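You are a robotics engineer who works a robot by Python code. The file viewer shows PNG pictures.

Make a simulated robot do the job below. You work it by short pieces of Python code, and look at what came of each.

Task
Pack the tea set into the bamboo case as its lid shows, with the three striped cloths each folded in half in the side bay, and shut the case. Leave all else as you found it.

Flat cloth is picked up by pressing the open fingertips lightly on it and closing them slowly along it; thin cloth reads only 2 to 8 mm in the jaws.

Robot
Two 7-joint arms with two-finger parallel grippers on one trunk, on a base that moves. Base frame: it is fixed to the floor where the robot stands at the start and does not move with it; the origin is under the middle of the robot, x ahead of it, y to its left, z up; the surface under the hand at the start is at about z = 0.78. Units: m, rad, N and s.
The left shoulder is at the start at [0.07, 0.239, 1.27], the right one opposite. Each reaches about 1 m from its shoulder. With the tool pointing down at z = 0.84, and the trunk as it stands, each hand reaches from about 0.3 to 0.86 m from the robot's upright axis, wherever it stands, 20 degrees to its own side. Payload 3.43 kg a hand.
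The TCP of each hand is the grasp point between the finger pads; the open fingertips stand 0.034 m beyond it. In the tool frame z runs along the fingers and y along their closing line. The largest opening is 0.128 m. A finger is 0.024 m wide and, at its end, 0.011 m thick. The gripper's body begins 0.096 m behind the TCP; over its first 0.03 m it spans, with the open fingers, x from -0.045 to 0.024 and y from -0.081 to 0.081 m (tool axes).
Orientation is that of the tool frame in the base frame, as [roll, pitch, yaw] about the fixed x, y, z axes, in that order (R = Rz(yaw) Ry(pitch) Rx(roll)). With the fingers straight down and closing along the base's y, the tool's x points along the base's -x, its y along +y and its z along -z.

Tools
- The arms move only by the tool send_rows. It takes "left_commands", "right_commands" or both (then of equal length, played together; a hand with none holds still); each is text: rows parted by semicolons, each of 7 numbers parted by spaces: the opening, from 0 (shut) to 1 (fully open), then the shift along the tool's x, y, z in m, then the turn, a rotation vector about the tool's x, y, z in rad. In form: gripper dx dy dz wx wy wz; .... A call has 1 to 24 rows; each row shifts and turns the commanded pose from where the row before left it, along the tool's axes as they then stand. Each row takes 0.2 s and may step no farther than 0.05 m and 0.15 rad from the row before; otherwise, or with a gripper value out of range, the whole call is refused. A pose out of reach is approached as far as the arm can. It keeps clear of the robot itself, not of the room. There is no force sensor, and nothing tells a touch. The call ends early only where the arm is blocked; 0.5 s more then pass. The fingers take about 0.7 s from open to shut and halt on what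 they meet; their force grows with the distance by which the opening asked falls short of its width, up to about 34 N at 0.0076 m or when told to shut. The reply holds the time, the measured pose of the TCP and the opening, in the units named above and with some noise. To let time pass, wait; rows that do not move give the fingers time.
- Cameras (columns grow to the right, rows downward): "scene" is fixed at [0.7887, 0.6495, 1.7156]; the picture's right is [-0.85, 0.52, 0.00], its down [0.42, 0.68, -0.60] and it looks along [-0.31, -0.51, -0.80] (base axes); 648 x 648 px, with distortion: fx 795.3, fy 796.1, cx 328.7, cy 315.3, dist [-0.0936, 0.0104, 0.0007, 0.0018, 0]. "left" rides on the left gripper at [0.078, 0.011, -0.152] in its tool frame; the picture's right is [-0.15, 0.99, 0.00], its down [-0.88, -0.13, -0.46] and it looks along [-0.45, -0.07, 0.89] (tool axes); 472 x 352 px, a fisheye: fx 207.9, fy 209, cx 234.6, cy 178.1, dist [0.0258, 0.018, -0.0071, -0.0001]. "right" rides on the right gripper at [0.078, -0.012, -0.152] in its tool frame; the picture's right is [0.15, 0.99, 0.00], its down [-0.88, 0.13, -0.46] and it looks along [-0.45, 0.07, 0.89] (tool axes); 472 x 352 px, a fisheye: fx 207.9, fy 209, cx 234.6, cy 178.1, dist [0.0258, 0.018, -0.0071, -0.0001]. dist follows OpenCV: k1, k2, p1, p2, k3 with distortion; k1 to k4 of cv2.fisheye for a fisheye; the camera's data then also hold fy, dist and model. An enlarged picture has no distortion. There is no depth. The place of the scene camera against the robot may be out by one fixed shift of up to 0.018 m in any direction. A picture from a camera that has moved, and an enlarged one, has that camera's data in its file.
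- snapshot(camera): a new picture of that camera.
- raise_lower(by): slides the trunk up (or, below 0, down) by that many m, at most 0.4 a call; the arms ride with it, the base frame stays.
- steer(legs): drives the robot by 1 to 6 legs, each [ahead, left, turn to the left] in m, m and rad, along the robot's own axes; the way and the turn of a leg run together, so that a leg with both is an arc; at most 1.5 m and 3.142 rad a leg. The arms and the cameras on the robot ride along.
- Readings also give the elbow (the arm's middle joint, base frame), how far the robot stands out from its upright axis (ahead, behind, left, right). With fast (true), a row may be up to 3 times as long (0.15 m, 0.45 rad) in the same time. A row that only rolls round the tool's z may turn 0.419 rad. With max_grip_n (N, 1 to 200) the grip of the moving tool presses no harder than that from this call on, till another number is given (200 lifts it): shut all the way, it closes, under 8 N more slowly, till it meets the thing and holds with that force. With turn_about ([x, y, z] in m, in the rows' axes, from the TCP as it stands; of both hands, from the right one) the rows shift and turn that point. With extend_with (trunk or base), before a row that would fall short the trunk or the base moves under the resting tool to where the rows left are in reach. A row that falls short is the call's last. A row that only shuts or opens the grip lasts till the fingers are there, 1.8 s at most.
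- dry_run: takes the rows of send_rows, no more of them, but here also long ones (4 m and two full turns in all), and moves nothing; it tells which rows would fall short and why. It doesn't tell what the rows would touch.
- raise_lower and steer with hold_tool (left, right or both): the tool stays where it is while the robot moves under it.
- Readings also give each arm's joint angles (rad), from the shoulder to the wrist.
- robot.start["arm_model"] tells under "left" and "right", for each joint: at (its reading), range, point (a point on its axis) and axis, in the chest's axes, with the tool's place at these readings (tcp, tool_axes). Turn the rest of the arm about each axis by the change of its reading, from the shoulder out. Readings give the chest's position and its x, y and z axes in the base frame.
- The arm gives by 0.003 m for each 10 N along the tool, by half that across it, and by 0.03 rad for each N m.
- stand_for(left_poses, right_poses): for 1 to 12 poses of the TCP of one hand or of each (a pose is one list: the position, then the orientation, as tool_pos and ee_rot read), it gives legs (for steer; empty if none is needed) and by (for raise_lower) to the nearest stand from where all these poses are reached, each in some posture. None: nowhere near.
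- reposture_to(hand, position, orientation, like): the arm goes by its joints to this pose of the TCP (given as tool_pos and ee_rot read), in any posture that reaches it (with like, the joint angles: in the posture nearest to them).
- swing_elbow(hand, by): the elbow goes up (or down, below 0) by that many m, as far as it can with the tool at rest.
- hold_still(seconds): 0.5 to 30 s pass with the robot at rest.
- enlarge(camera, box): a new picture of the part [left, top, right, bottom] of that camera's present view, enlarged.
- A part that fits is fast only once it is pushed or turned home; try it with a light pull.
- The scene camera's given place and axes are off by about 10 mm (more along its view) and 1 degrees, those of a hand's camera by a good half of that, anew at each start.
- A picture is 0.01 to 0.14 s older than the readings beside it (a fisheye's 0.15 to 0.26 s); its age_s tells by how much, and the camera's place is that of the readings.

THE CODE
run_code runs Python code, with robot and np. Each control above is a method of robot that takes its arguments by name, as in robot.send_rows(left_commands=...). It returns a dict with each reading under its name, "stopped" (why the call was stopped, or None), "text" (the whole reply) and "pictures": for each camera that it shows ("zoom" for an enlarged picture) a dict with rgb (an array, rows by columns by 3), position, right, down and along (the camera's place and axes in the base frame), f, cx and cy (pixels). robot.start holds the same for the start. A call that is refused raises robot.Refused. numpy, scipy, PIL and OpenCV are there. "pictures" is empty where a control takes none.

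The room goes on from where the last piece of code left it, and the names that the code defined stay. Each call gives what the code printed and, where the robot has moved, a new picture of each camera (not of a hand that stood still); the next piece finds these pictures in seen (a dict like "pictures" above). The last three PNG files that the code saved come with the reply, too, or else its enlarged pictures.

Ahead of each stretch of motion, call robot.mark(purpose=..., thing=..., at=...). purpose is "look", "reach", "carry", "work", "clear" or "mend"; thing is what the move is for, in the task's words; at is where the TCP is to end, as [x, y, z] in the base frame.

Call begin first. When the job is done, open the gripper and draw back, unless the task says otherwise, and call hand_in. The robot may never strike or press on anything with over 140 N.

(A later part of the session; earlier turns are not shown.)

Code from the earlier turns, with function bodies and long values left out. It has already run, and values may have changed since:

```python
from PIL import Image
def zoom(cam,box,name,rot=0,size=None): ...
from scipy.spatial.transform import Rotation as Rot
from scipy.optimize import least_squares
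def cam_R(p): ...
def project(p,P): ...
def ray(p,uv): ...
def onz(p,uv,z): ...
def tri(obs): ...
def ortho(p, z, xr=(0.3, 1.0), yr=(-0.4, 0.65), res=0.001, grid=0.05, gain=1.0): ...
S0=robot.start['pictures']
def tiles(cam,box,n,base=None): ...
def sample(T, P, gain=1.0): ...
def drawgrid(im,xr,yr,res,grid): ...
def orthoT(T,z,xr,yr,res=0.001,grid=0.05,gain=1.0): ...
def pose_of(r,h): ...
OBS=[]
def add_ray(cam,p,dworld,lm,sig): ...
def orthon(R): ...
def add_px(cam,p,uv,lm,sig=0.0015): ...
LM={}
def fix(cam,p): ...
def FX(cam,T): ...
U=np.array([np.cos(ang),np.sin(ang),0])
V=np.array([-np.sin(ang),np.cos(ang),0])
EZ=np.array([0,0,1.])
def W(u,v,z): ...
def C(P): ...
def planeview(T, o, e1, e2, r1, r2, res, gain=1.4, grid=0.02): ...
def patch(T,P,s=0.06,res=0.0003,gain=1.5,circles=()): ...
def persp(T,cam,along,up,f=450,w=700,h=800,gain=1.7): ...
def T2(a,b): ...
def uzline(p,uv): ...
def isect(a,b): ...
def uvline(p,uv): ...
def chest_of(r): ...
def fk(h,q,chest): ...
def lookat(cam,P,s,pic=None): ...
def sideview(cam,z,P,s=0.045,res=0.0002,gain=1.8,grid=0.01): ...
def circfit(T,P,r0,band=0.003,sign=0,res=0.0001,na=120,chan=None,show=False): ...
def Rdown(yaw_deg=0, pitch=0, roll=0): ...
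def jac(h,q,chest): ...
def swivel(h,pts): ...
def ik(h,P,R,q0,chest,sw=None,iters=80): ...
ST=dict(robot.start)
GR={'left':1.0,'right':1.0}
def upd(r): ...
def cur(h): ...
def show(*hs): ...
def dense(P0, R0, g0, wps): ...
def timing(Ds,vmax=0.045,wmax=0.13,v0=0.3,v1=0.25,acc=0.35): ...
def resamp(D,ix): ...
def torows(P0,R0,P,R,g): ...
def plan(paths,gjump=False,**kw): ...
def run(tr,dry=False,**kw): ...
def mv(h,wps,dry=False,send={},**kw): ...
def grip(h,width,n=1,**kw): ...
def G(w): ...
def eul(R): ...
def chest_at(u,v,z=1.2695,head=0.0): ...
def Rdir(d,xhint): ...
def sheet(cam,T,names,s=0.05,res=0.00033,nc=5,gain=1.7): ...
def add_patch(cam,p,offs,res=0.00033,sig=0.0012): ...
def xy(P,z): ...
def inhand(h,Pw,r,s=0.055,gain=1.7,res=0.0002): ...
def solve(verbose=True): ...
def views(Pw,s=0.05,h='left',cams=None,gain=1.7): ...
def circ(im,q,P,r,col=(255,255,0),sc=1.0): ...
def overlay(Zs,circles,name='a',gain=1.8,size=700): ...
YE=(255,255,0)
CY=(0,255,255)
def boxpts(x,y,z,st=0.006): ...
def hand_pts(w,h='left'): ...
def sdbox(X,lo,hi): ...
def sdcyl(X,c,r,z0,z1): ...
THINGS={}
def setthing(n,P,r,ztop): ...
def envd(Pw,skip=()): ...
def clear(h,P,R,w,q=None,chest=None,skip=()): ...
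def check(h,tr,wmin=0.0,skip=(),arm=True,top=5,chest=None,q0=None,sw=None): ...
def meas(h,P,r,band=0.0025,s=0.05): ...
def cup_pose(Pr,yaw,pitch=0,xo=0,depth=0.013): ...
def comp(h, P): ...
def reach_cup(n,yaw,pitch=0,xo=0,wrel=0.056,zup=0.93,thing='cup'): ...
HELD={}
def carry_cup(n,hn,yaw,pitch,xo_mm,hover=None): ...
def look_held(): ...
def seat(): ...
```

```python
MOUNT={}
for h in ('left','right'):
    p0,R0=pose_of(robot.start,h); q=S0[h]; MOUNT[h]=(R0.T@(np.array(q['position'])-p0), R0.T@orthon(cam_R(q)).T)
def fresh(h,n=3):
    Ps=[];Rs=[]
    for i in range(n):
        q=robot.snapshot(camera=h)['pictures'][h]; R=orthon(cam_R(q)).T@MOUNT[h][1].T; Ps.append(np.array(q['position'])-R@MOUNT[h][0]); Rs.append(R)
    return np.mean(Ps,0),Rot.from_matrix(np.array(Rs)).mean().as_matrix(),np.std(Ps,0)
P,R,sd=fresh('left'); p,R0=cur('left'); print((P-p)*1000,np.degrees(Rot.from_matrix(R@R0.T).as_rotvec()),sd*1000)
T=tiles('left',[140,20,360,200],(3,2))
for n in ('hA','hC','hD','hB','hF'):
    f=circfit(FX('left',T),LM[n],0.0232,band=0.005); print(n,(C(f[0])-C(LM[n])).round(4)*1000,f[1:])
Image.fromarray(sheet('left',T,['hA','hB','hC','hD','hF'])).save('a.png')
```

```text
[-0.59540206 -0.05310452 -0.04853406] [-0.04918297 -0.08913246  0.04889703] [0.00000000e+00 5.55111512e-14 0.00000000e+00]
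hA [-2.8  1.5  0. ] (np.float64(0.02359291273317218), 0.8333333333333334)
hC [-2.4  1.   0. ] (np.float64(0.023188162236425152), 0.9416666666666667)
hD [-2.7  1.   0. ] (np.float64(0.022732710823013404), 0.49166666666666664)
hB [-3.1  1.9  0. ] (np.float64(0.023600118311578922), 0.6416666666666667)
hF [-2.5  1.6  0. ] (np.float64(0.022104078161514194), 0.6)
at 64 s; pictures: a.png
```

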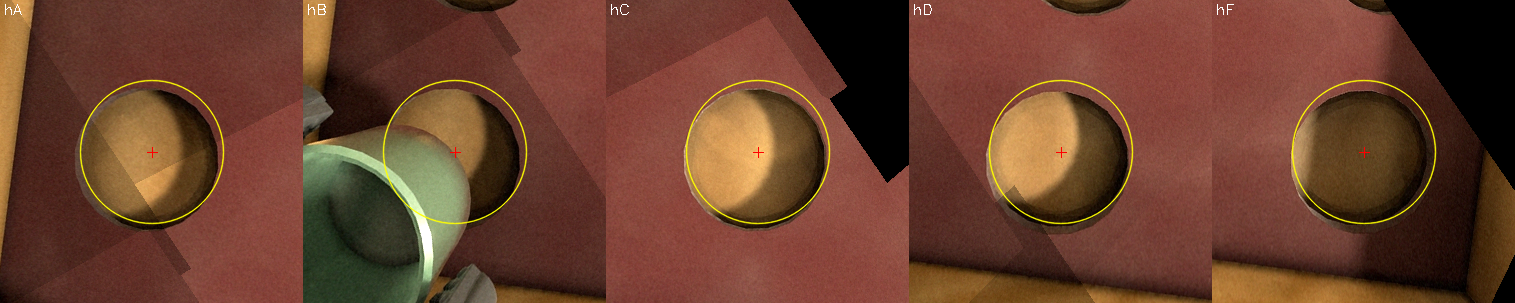

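```python
def add_fit(cam,p,n,Pfit,sig=0.0012):
    q=fix(cam,p); d=cam_R(q)@(Pfit-q['position']); d/=np.linalg.norm(d); OBS.append((cam,np.array(p['position'],float),orthon(cam_R(p)),d,n,sig))
for n in ('hA','hC','hD','hB','hF'):
    f=circfit(FX('left',T),LM[n],0.0232,band=0.005); add_fit('left',T[0],n,f[0],0.001)
solve()
CO=np.array([LM['c_nr'][0],LM['c_nr'][1],0.])
for n in ('hA','hC','hD','hB','hF'):
    f=circfit(FX('left',T),LM[n],0.0232,band=0.003); print(n,(C(f[0])-C(LM[n])).round(4)*1000,f[1:])
P,R,_=fresh('left',1); z,f=meas('left',P+R@HELD['o'],0.025,band=0.002,s=0.04); print('in hand',R.T@(f[0]-P)*1000,HELD['o']*1000)
```

```text
scene [-26.3  19.1  11.8] [-0.96 -0.49 -0.23]
left [-2.5  2.6  0.3] [-0.07  0.31 -0.19]
right [ 0.1 -6.2  6.1] [ 0.13  0.45 -0.28]
 view right [ 0.2 -0.2 -0.1] [ 0.02  0.06 -0.02]
 view left [ 0.3  0.1 -0.2] [-0.05  0.01  0.02]
 view left [ 0.  -0.5  0.5] [0.04 0.03 0.02]
 view right [-0.1  0.   0. ] [-0.01 -0.03  0.01]
 view left [-0.1  0.2 -0.7] [ 0.01 -0.01 -0.07]
 view left [-0.2 -0.6 -0.2] [ 0.07 -0.01  0.01]
b_fl [0.9752 0.1205 0.7781] [0.5831 0.0579] err [0.7 1. ]
b_nr [ 0.6908 -0.0882  0.7782] [ 0.3279 -0.1857] err [0.5 0.9]
beaker [0.4597 0.1931 0.8571] [0.0625 0.0636] err [0.3 0.3 0.9 0.3 0.4 0.1]
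bowl [0.4419 0.075  0.8325] [ 0.0601 -0.0558] err [0.5 0.  0.3 0.1 0.2 0.1]
c_fr [0.6997 0.0991 0.8681] [0.3127 0.0012] err [1.1 0.9 0.8]
c_nr [0.3889 0.1384 0.8693] [-0.0006  0.0002] err [0.5 0.3 0.5 0.5 0.2]
cup1 [ 0.4582 -0.0247  0.8195] [ 0.089  -0.1526] err [0.3 0.2 0.4 0.4 0.  0.3]
cup2 [ 0.5704 -0.0539  0.8196] [ 0.2041 -0.1671] err [0.5 0.2 0.8 0.1]
cup3 [0.5888 0.0379 0.8197] [ 0.2105 -0.0737] err [0.1 0.2 0.6 0.5 0.5]
cup4 [ 0.6593 -0.0788  0.8196] [ 0.2954 -0.1803] err [0.4 0.3 0.1]
cup5 [0.6653 0.001  0.8195] [ 0.2912 -0.1004] err [0.3 0.1 0.7 0.3]
g_fl [ 0.6235 -0.105   0.7784] [ 0.2634 -0.211 ] err [0.8 0.6 0.9]
g_fr [ 0.5879 -0.3512  0.7782] [ 0.2597 -0.4597] err [0.9 0.5 0.8]
g_nl [ 0.3753 -0.0657  0.7783] [ 0.0121 -0.2039] err [1.3 0.4 0.4 0.2 0.4 0.3]
g_nr [ 0.3389 -0.312   0.7783] [ 0.0077 -0.4529] err [1.  1.1 1.  0.2]
hA [0.5528 0.4924 0.8035] [0.1163 0.3724] err [0.2 0.6 0.7 0.1 0.4 0.1]
hB [0.4809 0.5017 0.8033] [0.0438 0.3723] err [0.9 0.4 0.4 0.4 0.4 0.2]
hBeak [0.6808 0.3296 0.8033] [0.2643 0.2274] err [0.3 0.5]
hBowl [0.661  0.4573 0.8034] [0.2282 0.3514] err [0.2 0.6 0.1]
hC [0.5426 0.4129 0.8035] [0.1164 0.2923] err [0.4 0.6 0.3 0.4 0.1 0.1]
hD [0.4716 0.4221 0.8036] [0.0449 0.2922] err [0.2 0.4 0.1 0.3 0.2 0.1]
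hE [0.5325 0.3337 0.8033] [0.1167 0.2124] err [0.5 0.4]
hF [0.4609 0.3431 0.8032] [0.0444 0.2125] err [0.4 0.6 0.2 0.1]
hJar [0.6035 0.3395 0.8032] [0.1863 0.2272] err [0.4 0.4 0.9]
jar [0.5302 0.1541 0.8405] [0.1374 0.034 ] err [0.4 0.7 0.7 0.3 0.3]
jknob [0.6235 0.1704 0.8083] [0.2278 0.0622] err [0.6 0.6 1.1 0.2]
r_fr [ 0.9018 -0.391   0.7781] [ 0.5761 -0.4588] err [0.5 0.7 0.6]
r_nr [ 0.6516 -0.3527  0.7782] [ 0.3231 -0.453 ] err [0.8 1.1 1.1 0.3]
fixed [0.2 0.1 0.1 0.4 0.2 0.2 0.2 0.3 0.3 0.4 0.6 0.4]
hA [-0.8  0.7  0. ] (np.float64(0.023527592258047687), 0.8666666666666667)
hC [-0.7  0.5  0. ] (np.float64(0.023164285561901532), 0.9666666666666667)
hD [-1.9  0.2  0. ] (np.float64(0.023525490267848965), 0.95)
hB [-1.   0.8  0. ] (np.float64(0.023526674763963938), 0.7583333333333333)
hF [-0.8  0.6  0. ] (np.float64(0.022066645384899625), 0.725)
meas [-0.3  0.5  0. ] r 0.0248 q 0.78
in hand [-5.79606762 -0.09797649 20.6862299 ] [-5.2         0.         20.58544172]
at 64 s; pictures: 262_zoom.png
```

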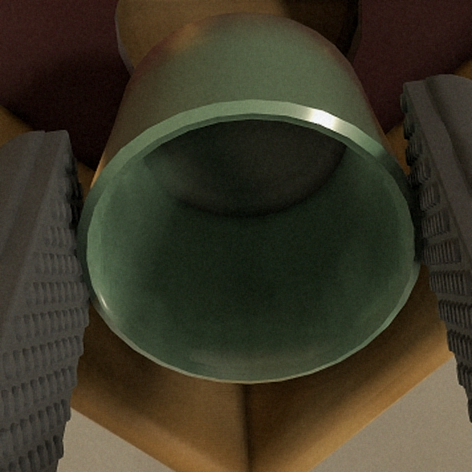

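```python
TRK={}
def trk_reset(h):
    p,R=cur(h); TRK[h]=dict(T=(np.zeros(3),np.eye(3)),log=[(np.zeros(3),np.eye(3),p,R)],T0=(p,R))
def trk_rows(h,rows):
    t,Rr=TRK[h]['T']
    for r in rows:
        v=np.array(r.split(),float); t=t+Rr@v[1:4]; Rr=Rr@Rot.from_rotvec(v[4:]).as_matrix()
    TRK[h]['T']=(t,Rr)
def trk_obs(h):
    k=TRK[h]; k['log'].append(k['T']+cur(h)); L=k['log'][-12:]; p0,R0=k['T0']
    def res(x):
        R=Rot.from_rotvec(x[3:]).as_matrix()@R0
        return np.concatenate([np.r_[(p0+x[:3]+R@t-p)/0.001,Rot.from_matrix(R@Rr@Rm.T).as_rotvec()/0.004] for t,Rr,p,Rm in L])
    x=least_squares(res,np.zeros(6),loss='soft_l1').x; k['T0']=(p0+x[:3],Rot.from_rotvec(x[3:]).as_matrix()@R0)
def cmd(h):
    p0,R0=TRK[h]['T0']; t,Rr=TRK[h]['T']; return p0+R0@t,R0@Rr
def send(rows,free=True,**kw):
    r=upd(robot.send_rows(**{h+'_commands':'; '.join(x) for h,x in rows.items()},**kw))
    for h,x in rows.items():
        GR[h]=float(x[-1].split()[0])
        if r['stopped']: trk_reset(h)
        else:
            trk_rows(h,x)
            if free: trk_obs(h)
    if r['stopped']: print(r['text'])
    return r
def plan(paths,gjump=False,**kw):
    Ds={h:dense(*cmd(h),GR[h],w) for h,w in paths.items()}
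    ix=timing(list(Ds.values()),**kw)
    return {h:resamp(D,ix) for h,D in Ds.items()}
def run(tr,dry=False,free=True,**kw):
    n=len(next(iter(tr.values()))[0])
    if dry:
        st=max(1,int(np.ceil(n/24))); ii=list(range(n-1,-1,-st))[::-1]
        rows={h:torows(*cmd(h),t[0][ii],t[1][ii],t[2][ii]) for h,t in tr.items()}
        t=robot.dry_run(**{h+'_commands':'; '.join(r) for h,r in rows.items()})['text']; print('dry',n,'rows:',t); return t
    rows={h:torows(*cmd(h),*t) for h,t in tr.items()}
    for i in range(0,n,24):
        r=send({h:x[i:i+24] for h,x in rows.items()},free=free,**kw)
        if r['stopped']: break
    return r
def mv(h,wps,dry=False,free=True,**kw): return run(plan({h:wps},**kw),dry=dry,free=free)
def grip(h,width,n=1,**kw):
    return send({h:['%.4f 0 0 0 0 0 0'%np.clip(width/0.128,0,1)]*n},free=False,**kw)
def bias(h): return cmd(h)[0]-cur(h)[0]
def comp(h,P): return P
trk_reset('left');trk_reset('right')
fB=circfit(FX('left',T),LM['hB'],0.0232,band=0.003)[0]
HELD['o'][0]=-0.0058; HELD['rim']=xy(fB,HELD['rim'][2]); HELD['H']=HELD['rim']-HELD['Rp']@HELD['o']+np.array([0.0005,0,0])
H=HELD['H']
mv('left',[(H+0.035*EZ,HELD['Rp'],0,0.01),(H,None,0)],vmax=0.018); look_held()
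```

```text
left uvz [0.051  0.367  0.8471] yaw 140.3 p -9.8 r -0.1 open 0.0489 q [1.176, 1.208, -1.583, 1.805, -1.836, 1.401, -0.176] elbow [-0.21  0.47  1.2 ] sw 79
t 65.5 chest [0.0042, 0.0004, 1.2699] base [-0.0032, 0.0011, 0.0]
rim err [ 0.4 -0.1  0.8]
at 65 s; pictures: scene, left, a.png
```

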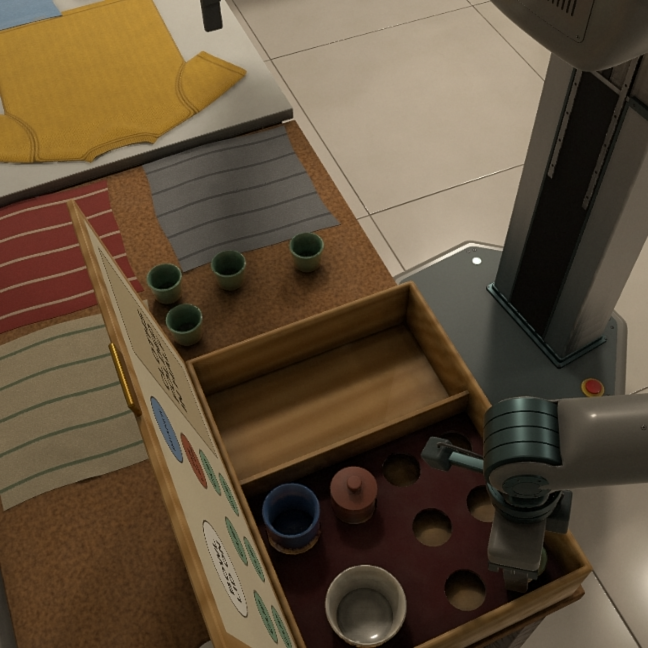

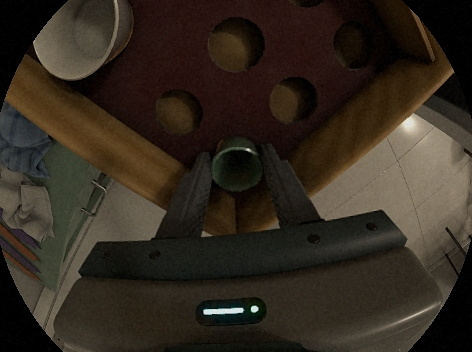

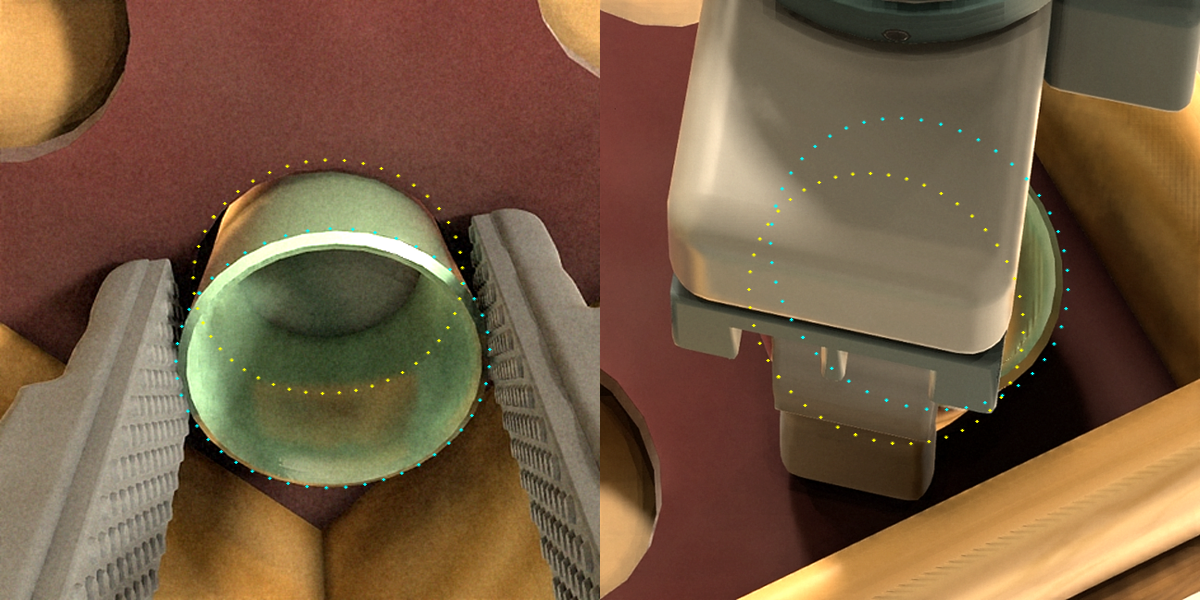

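```python
def placed(): setthing('in_'+HELD['hn'],HELD['rim'],0.025,0.8277)
placed()
reach_cup('cup5',90,0,0,wrel=0.055)
```

```text
left 17 rows; ik err 0.000; tip-in_hB 2.6 mm @0; tip-near wall 4.8 mm @1; tip-left wall 5.2 mm @1; finger-left wall 7.5 mm @0; tip-cup5 7.8 mm @15
left uvz [ 0.2919 -0.1019  0.8399] yaw 89.8 p 0.0 r -0.4 open 0.0663 q [1.264, 0.166, -1.578, 1.222, -1.836, 1.415, -0.627] elbow [0.07 0.15 1.14] sw 96
t 71.7 chest [0.0053, -0.0019, 1.2689] base [-0.0032, 0.0011, 0.0]
meas [-0.   1.3  0. ] r 0.0249 q 0.83
in hand [-2.6  0.2 20.4] map [-1.3  0.  20.4]
at 72 s; pictures: scene, left, a.png
```

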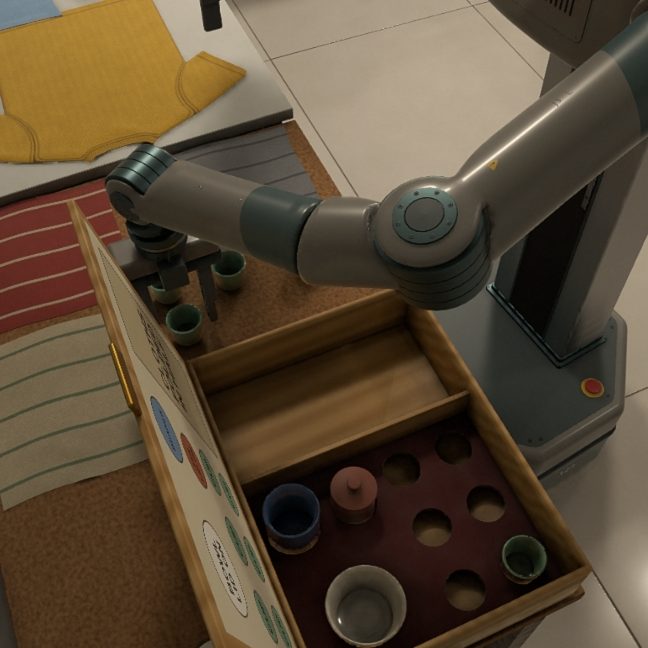

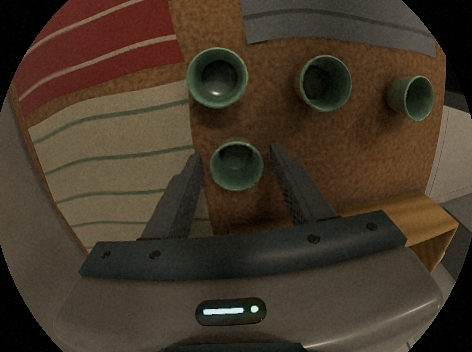

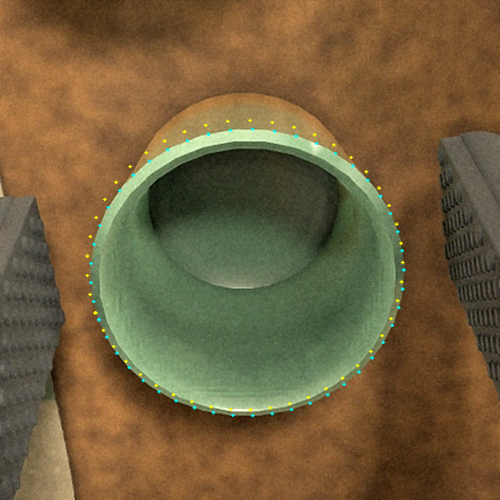

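```python
def carry_cup(n,hn,yaw,pitch,xo_mm,hover=None,via=None):
    grip('left',0,max_grip_n=14); w=ST['left_opening']; print('grip',w)
    if not 0.046<w<0.052: print('BAD GRIP'); return
    p,R=cur('left'); o=R.T@(LM[n]-p); o[0]=xo_mm/1000; o[1]=0
    THINGS.pop(n,None); Rp=Rdown(yaw,pitch); rim=xy(LM[hn],LM[n][2]+0.0078); H=rim-Rp@o; zt=p[2]+0.118
    HELD.update(n=n,hn=hn,o=o,H=H,Rp=Rp,rim=rim)
    pc,Rc=cmd('left')
    wps=[(xy(pc,zt),Rc,0,0.03)]+([(xy(via,zt),Rot.from_matrix(np.array([Rc,Rp])).mean([0.7,0.3]).as_matrix(),0,0.08)] if via is not None else [])+[(xy(H,zt-0.003),Rp,0,0.035),(H+EZ*(hover or 0),None,0)]
    tr=plan({'left':wps},vmax=0.047,wmax=0.14,v1=0.1,acc=0.25)
    if check('left',tr,wmin=0.05)<0.002: print('NOT RUN'); return
    robot.mark(purpose='carry',thing='cup',at=H.tolist()); run(tr,free=bool(hover)); look_held()
carry_cup('cup5','hA',85,0,-1.6,via=W(0.225,0.02,0))
```

```text
grip 0.0486
left 20 rows; ik err 0.000; tip-foam 11.7 mm @19; tip-in_hB 12.2 mm @18; body-lid 13.2 mm @4; finger-left wall 26.7 mm @18; tip-left wall 27.3 mm @16
left uvz [0.117  0.3723 0.8481] yaw 85.2 p 0.0 r -0.2 open 0.0486 q [1.169, 1.161, -1.52, 1.644, -1.759, 1.267, -1.278] elbow [-0.19  0.46  1.19] sw 82
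t 77.7 chest [0.004, 0.0004, 1.2691] base [-0.0032, 0.0011, 0.0]
rim err [0.4 1.6 0.2]
at 78 s; pictures: scene, left, a.png
```

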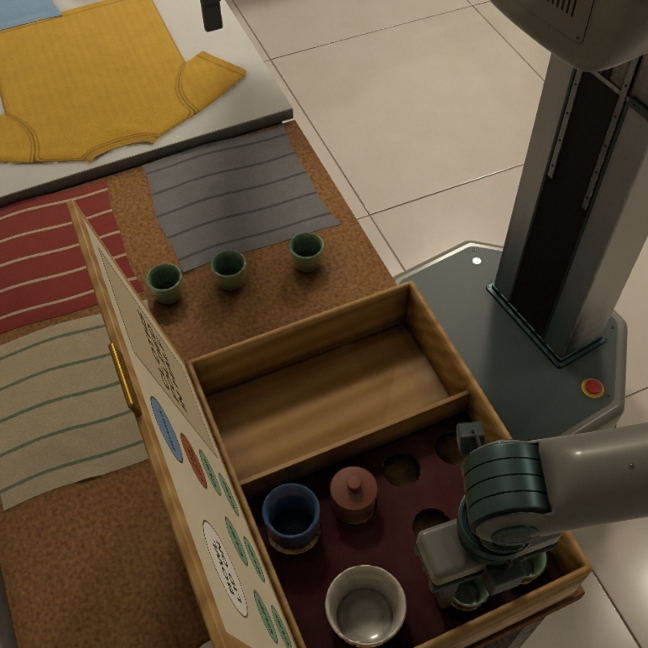

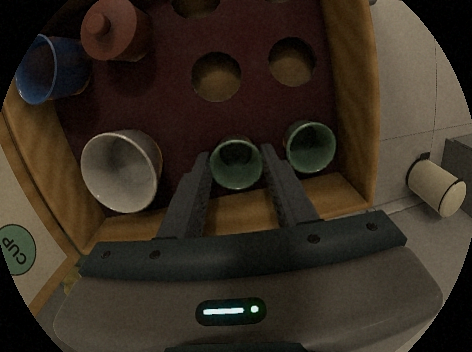

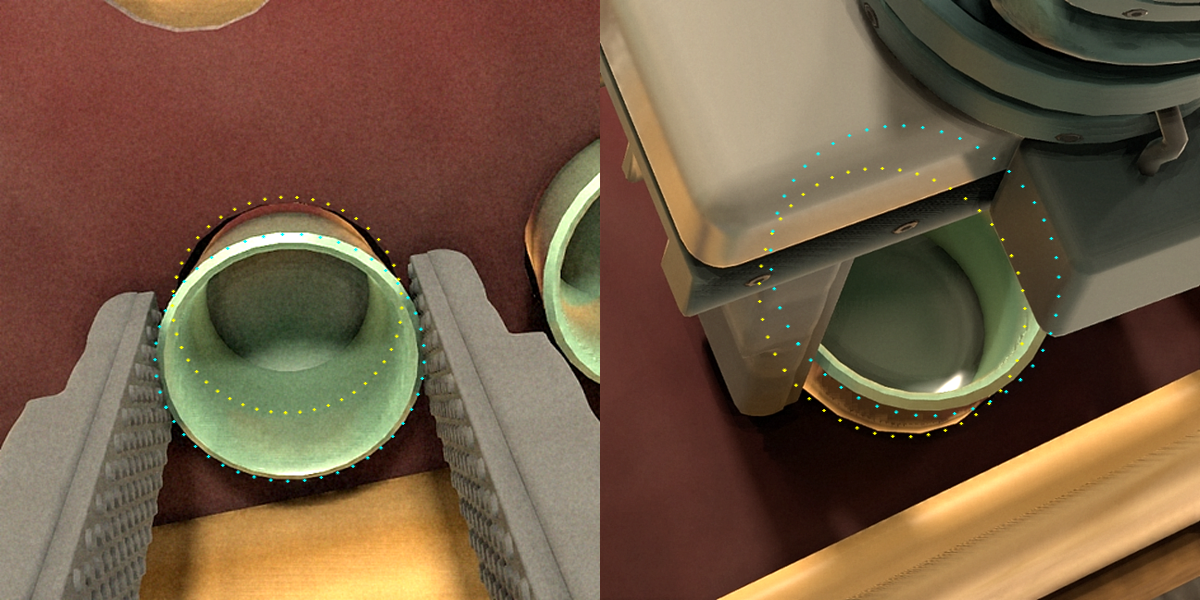

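```python
placed()
if reach_cup('cup4',65,0,0,wrel=0.057):
    p,R=cur('left'); xo=(R.T@(LM['cup4']-p))[0]*1000
    if abs(xo)<3 and abs((R.T@(LM['cup4']-p))[1])<0.004: carry_cup('cup4','hE',58,0,xo,via=W(0.215,0.0,0))
```

```text
left 19 rows; ik err 0.000; tip-in_hA 3.5 mm @0; body-lid 7.0 mm @11; tip-cup4 7.7 mm @17; tip-in_hB 8.8 mm @0; tip-cup2 21.7 mm @17
left uvz [ 0.2968 -0.1802  0.8403] yaw 65.2 p 0.2 r -0.2 open 0.0655 q [1.265, -0.005, -1.587, 1.072, -1.834, 1.412, -1.033] elbow [0.08 0.08 1.14] sw 97
t 84.2 chest [0.0053, -0.0022, 1.2694] base [-0.0032, 0.0011, 0.0]
meas [-0.4  1.1  0. ] r 0.0249 q 0.88
in hand [-0.1  1.4 20.7] map [ 0.6  0.5 20.7]
grip 0.0489
left 18 rows; ik err 0.000; finger-divider 11.5 mm @17; tip-divider 11.9 mm @15; tip-foam 12.2 mm @17; tip-jar 12.6 mm @15; finger-jar 19.5 mm @17
left uvz [0.1177 0.214  0.8486] yaw 58.1 p 0.3 r -0.2 open 0.0489 q [1.196, 0.991, -1.576, 1.894, -1.871, 1.335, -1.319] elbow [-0.13  0.43  1.17] sw 85
t 90.1 chest [0.0043, -0.0001, 1.2704] base [-0.0032, 0.0011, 0.0]
rim err [0.2 1.2 0.2]
at 90 s; pictures: scene, left, a.png
```

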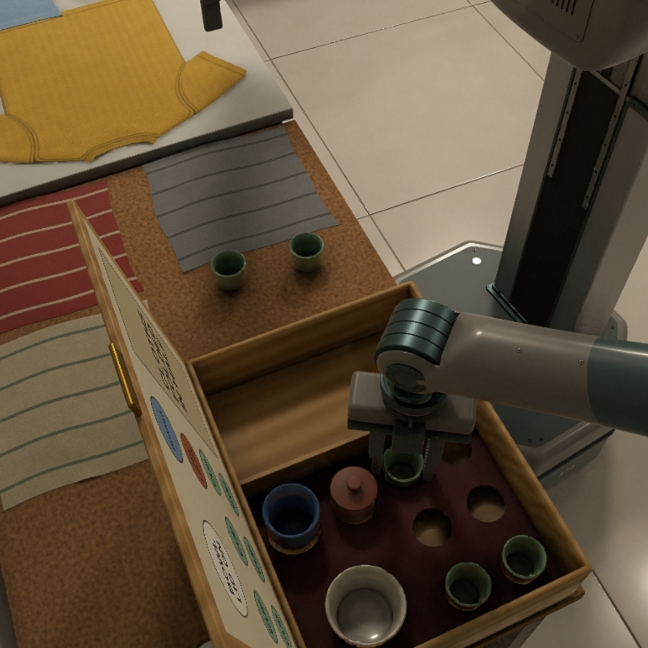

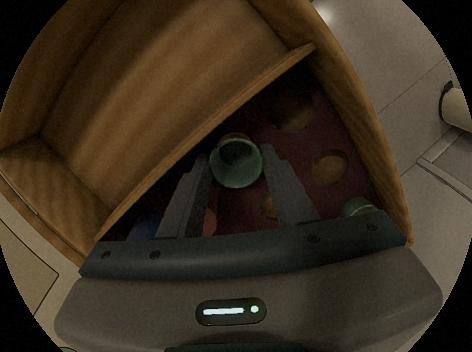

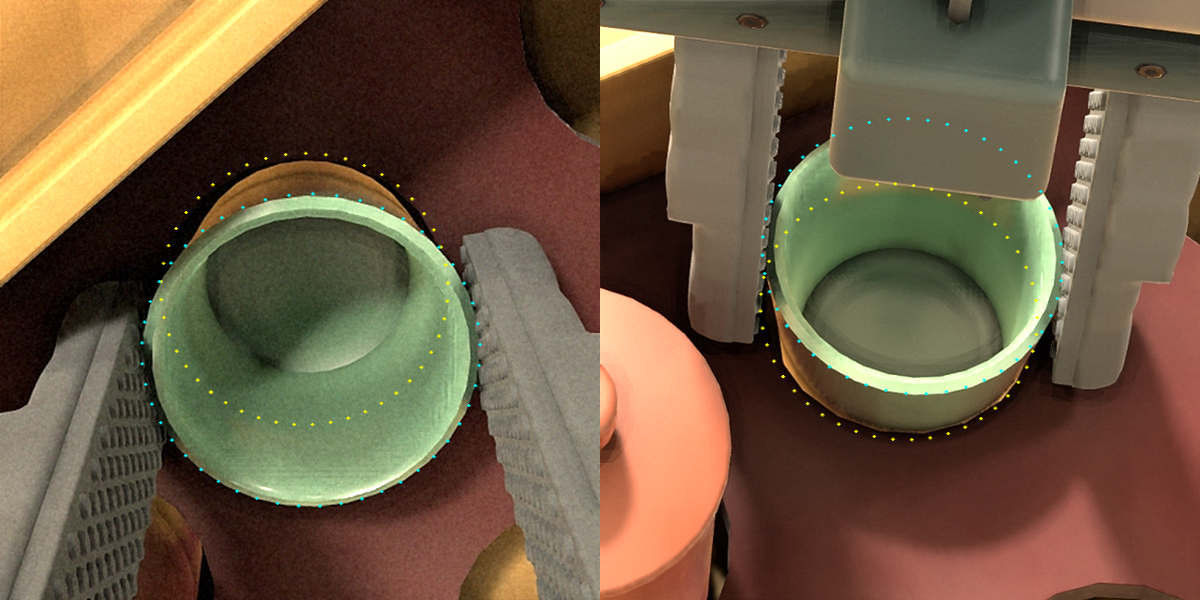

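```python
placed()
if reach_cup('cup2',40,0,0.005,wrel=0.056):
    p,R=cur('left'); xo=(R.T@(LM['cup2']-p))[0]*1000
    if abs(xo-5)<2 and abs((R.T@(LM['cup2']-p))[1])<0.004: carry_cup('cup2','hF',36,0,xo,hover=0.05)
```

```text
left 14 rows; ik err 0.000; tip-in_hE 3.4 mm @0; tip-cup2 7.7 mm @12; tip-divider 10.6 mm @0; tip-jar 11.3 mm @0; finger-divider 23.8 mm @0
left uvz [ 0.2091 -0.1634  0.8408] yaw 40.1 p -0.1 r -0.0 open 0.066 q [1.25, 0.148, -1.632, 1.496, -1.888, 1.44, -1.194] elbow [0.07 0.14 1.13] sw 96
t 95.4 chest [0.0051, -0.002, 1.2697] base [-0.0032, 0.0011, 0.0]
meas [0.2 0.3 0. ] r 0.0244 q 0.65
in hand [ 5.6 -0.  21.2] map [ 5.9 -0.1 21.2]
grip 0.0489
left 16 rows; ik err 0.000; tip-near wall 10.9 mm @15; tip-divider 15.8 mm @15; tip-in_hE 40.2 mm @15; finger-near wall 40.9 mm @15; tip-table 43.0 mm @0
left uvz [0.0505 0.2162 0.8985] yaw 36.1 p 0.0 r -0.0 open 0.0489 q [1.251, 1.138, -1.581, 2.15, -1.854, 1.395, -1.6] elbow [-0.18  0.46  1.2 ] sw 85
t 101.2 chest [0.0042, 0.0002, 1.2696] base [-0.0032, 0.0011, 0.0]
rim err [ 0.7  0.3 49.9]
at 101 s; pictures: scene, left, a.png
```

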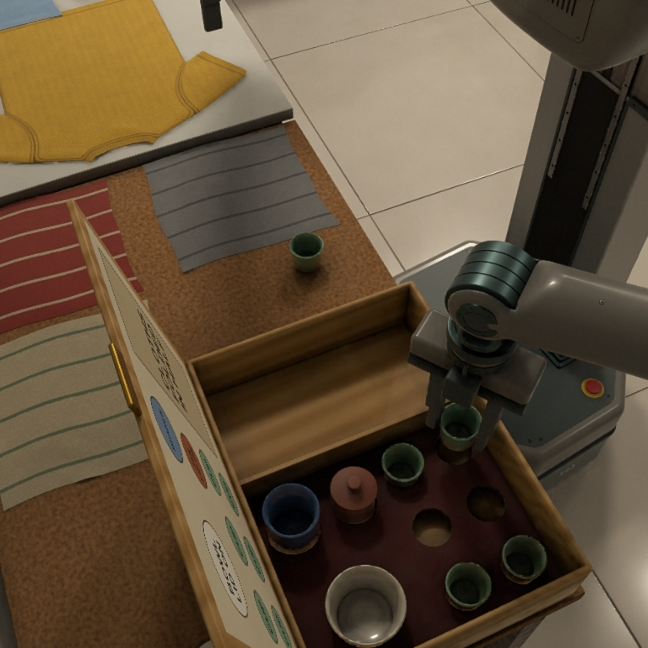

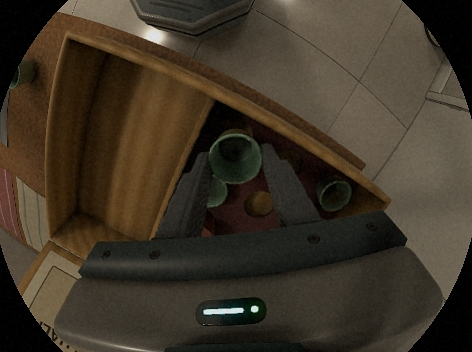

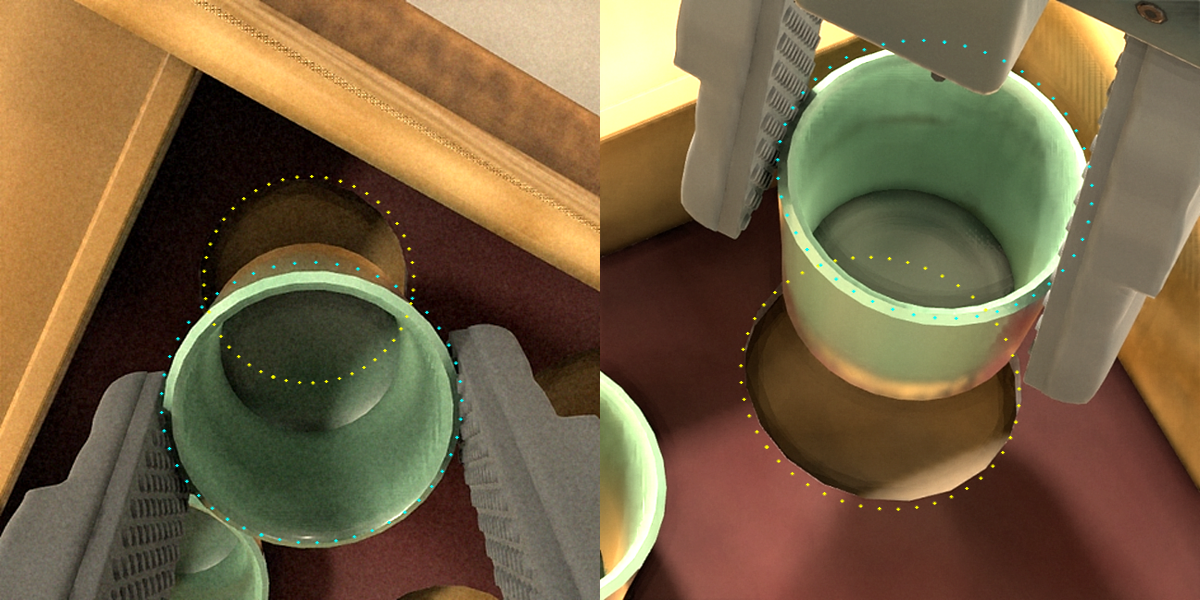

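```python
HELD['o'][0]-=0.001; HELD['H']=HELD['rim']-HELD['Rp']@HELD['o']; H=HELD['H']+bias('left')*np.array([1,1,0])
mv('left',[(H+0.03*EZ,HELD['Rp'],0,0.01),(H,None,0)],vmax=0.02,free=False); look_held()
```

```text
left uvz [0.0485 0.2147 0.849 ] yaw 36.1 p 0.0 r -0.0 open 0.0489 q [1.164, 1.108, -1.611, 2.1, -1.943, 1.319, -1.599] elbow [-0.18  0.45  1.18] sw 83
t 102.8 chest [0.0042, 0.0002, 1.2696] base [-0.0032, 0.0011, 0.0]
rim err [-0.6 -0.5  0.4]
at 103 s; pictures: scene, left, a.png
```

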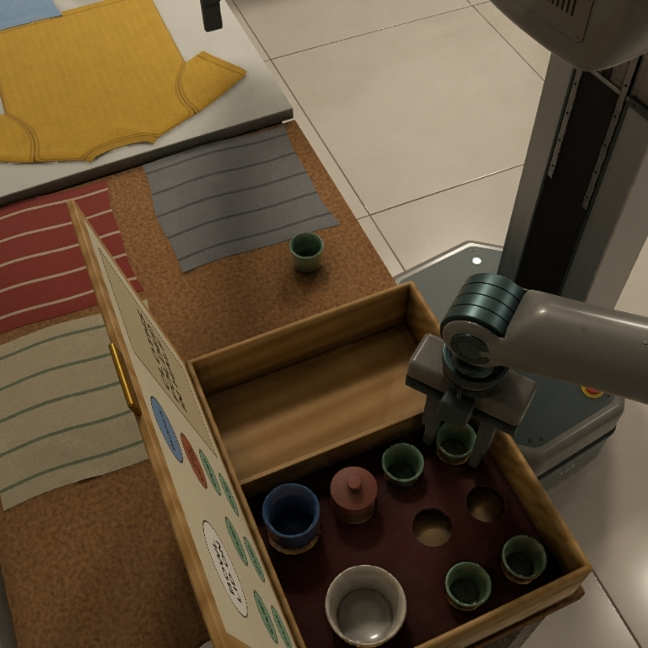

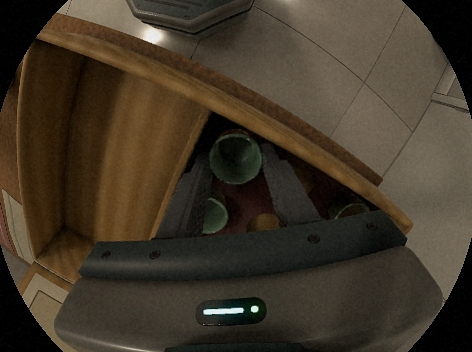

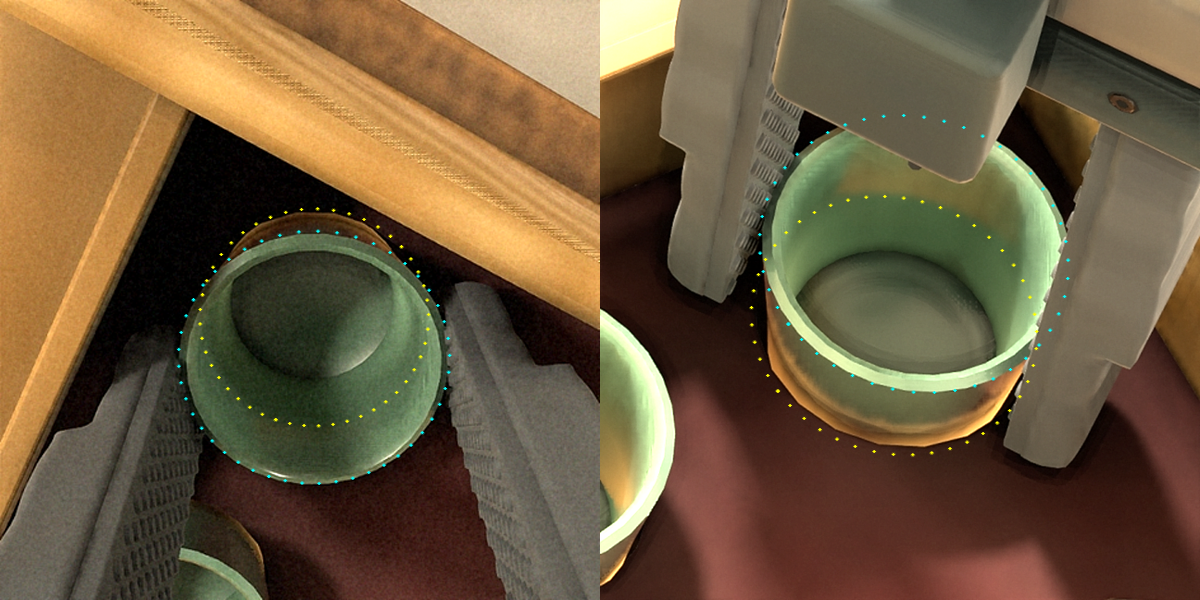

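```python
placed()
if reach_cup('cup1',20,0,0,wrel=0.055):
    p,R=cur('left'); xo=(R.T@(LM['cup1']-p))[0]*1000
    if abs(xo)<3 and abs((R.T@(LM['cup1']-p))[1])<0.004: carry_cup('cup1','hD',6,0,xo-0.3)
```

```text
left 14 rows; ik err 0.000; tip-in_hF 2.8 mm @0; tip-divider 5.1 mm @0; finger-near wall 6.5 mm @0; tip-cup1 7.8 mm @12; tip-near wall 8.1 mm @0
left uvz [ 0.0898 -0.1539  0.8407] yaw 20.2 p -0.1 r -0.2 open 0.0668 q [1.197, 0.244, -1.676, 1.899, -1.983, 1.511, -1.23] elbow [0.05 0.18 1.11] sw 98
t 107.4 chest [0.0048, -0.0018, 1.2698] base [-0.0032, 0.0011, 0.0]
meas [ 0.2 -0.1  0. ] r 0.0244 q 0.71
in hand [-0.4  0.8 21.2] map [-0.2  1.  21.2]
grip 0.0481
left 18 rows; ik err 0.000; tip-foam 12.7 mm @17; tip-in_hF 18.2 mm @16; tip-in_hB 19.7 mm @16; finger-near wall 20.7 mm @16; tip-near wall 21.3 mm @14
left uvz [0.0447 0.294  0.8492] yaw 5.9 p 0.1 r 0.0 open 0.0481 q [1.206, 1.234, -1.649, 1.998, -1.868, 1.241, -2.349] elbow [-0.22  0.47  1.2 ] sw 78
t 113.0 chest [0.0037, 0.0002, 1.2683] base [-0.0032, 0.0011, 0.0]
rim err [-0.1  2.1  0.3]
at 113 s; pictures: scene, left, a.png
```

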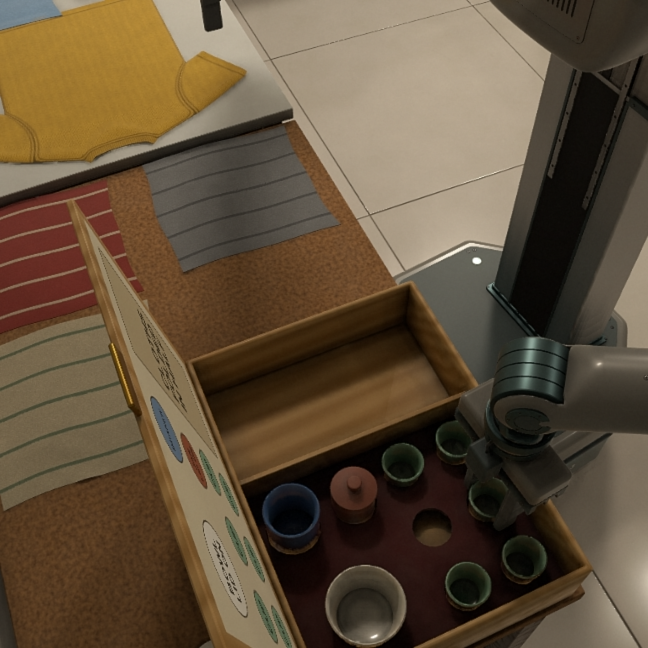

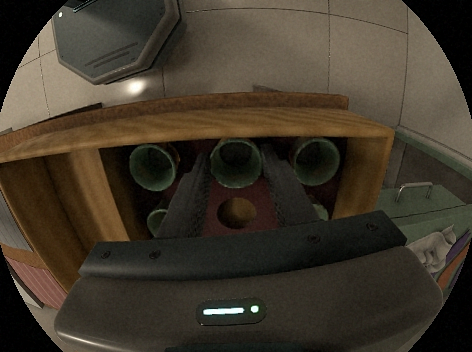

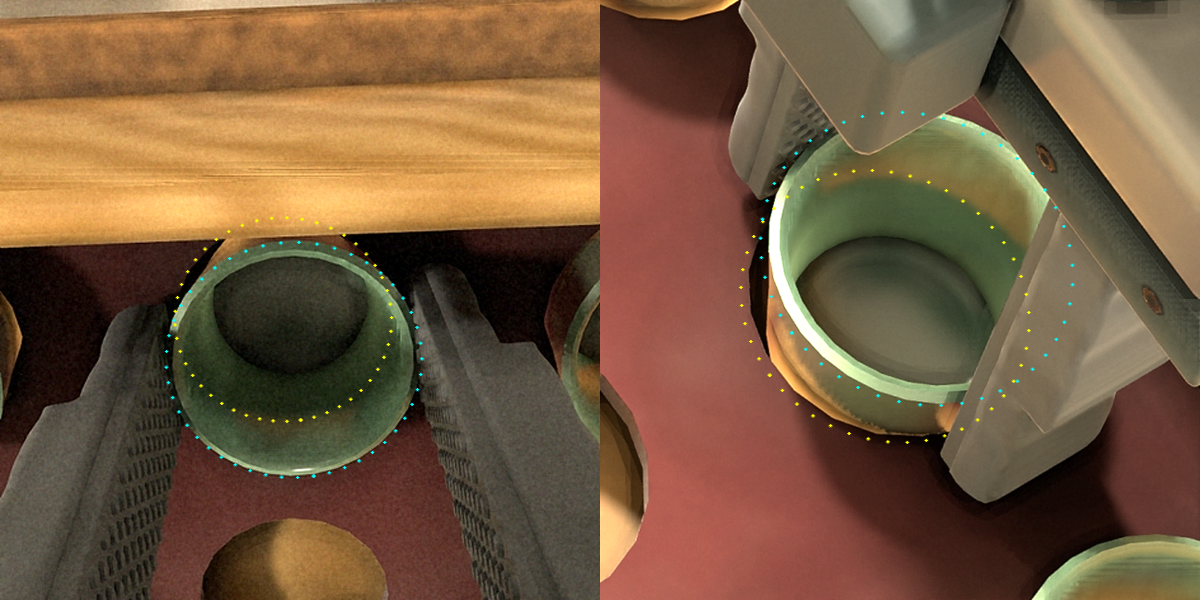

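```python
placed()
TF=tiles('left',[0,20,420,150],(4,1))
Image.fromarray(planeview(FX('left',TF),xy(CO,0.0),U,V,(-0.8,0.2),(-0.9,0.9),0.0013,gain=1.8,grid=0.1)).save('a.png')
Image.fromarray(np.hstack([np.clip(t['rgb']*2.0,0,255).astype(np.uint8) for t in TF[:3]])).save('b.png')
print(C(np.array([-0.0032,0.0011,0])))
zoom('scene',[430,0,648,218],'c')
```

```text
[-0.37121022 -0.18655898  0.        ]
at 113 s; pictures: a.png, b.png, c.png
```

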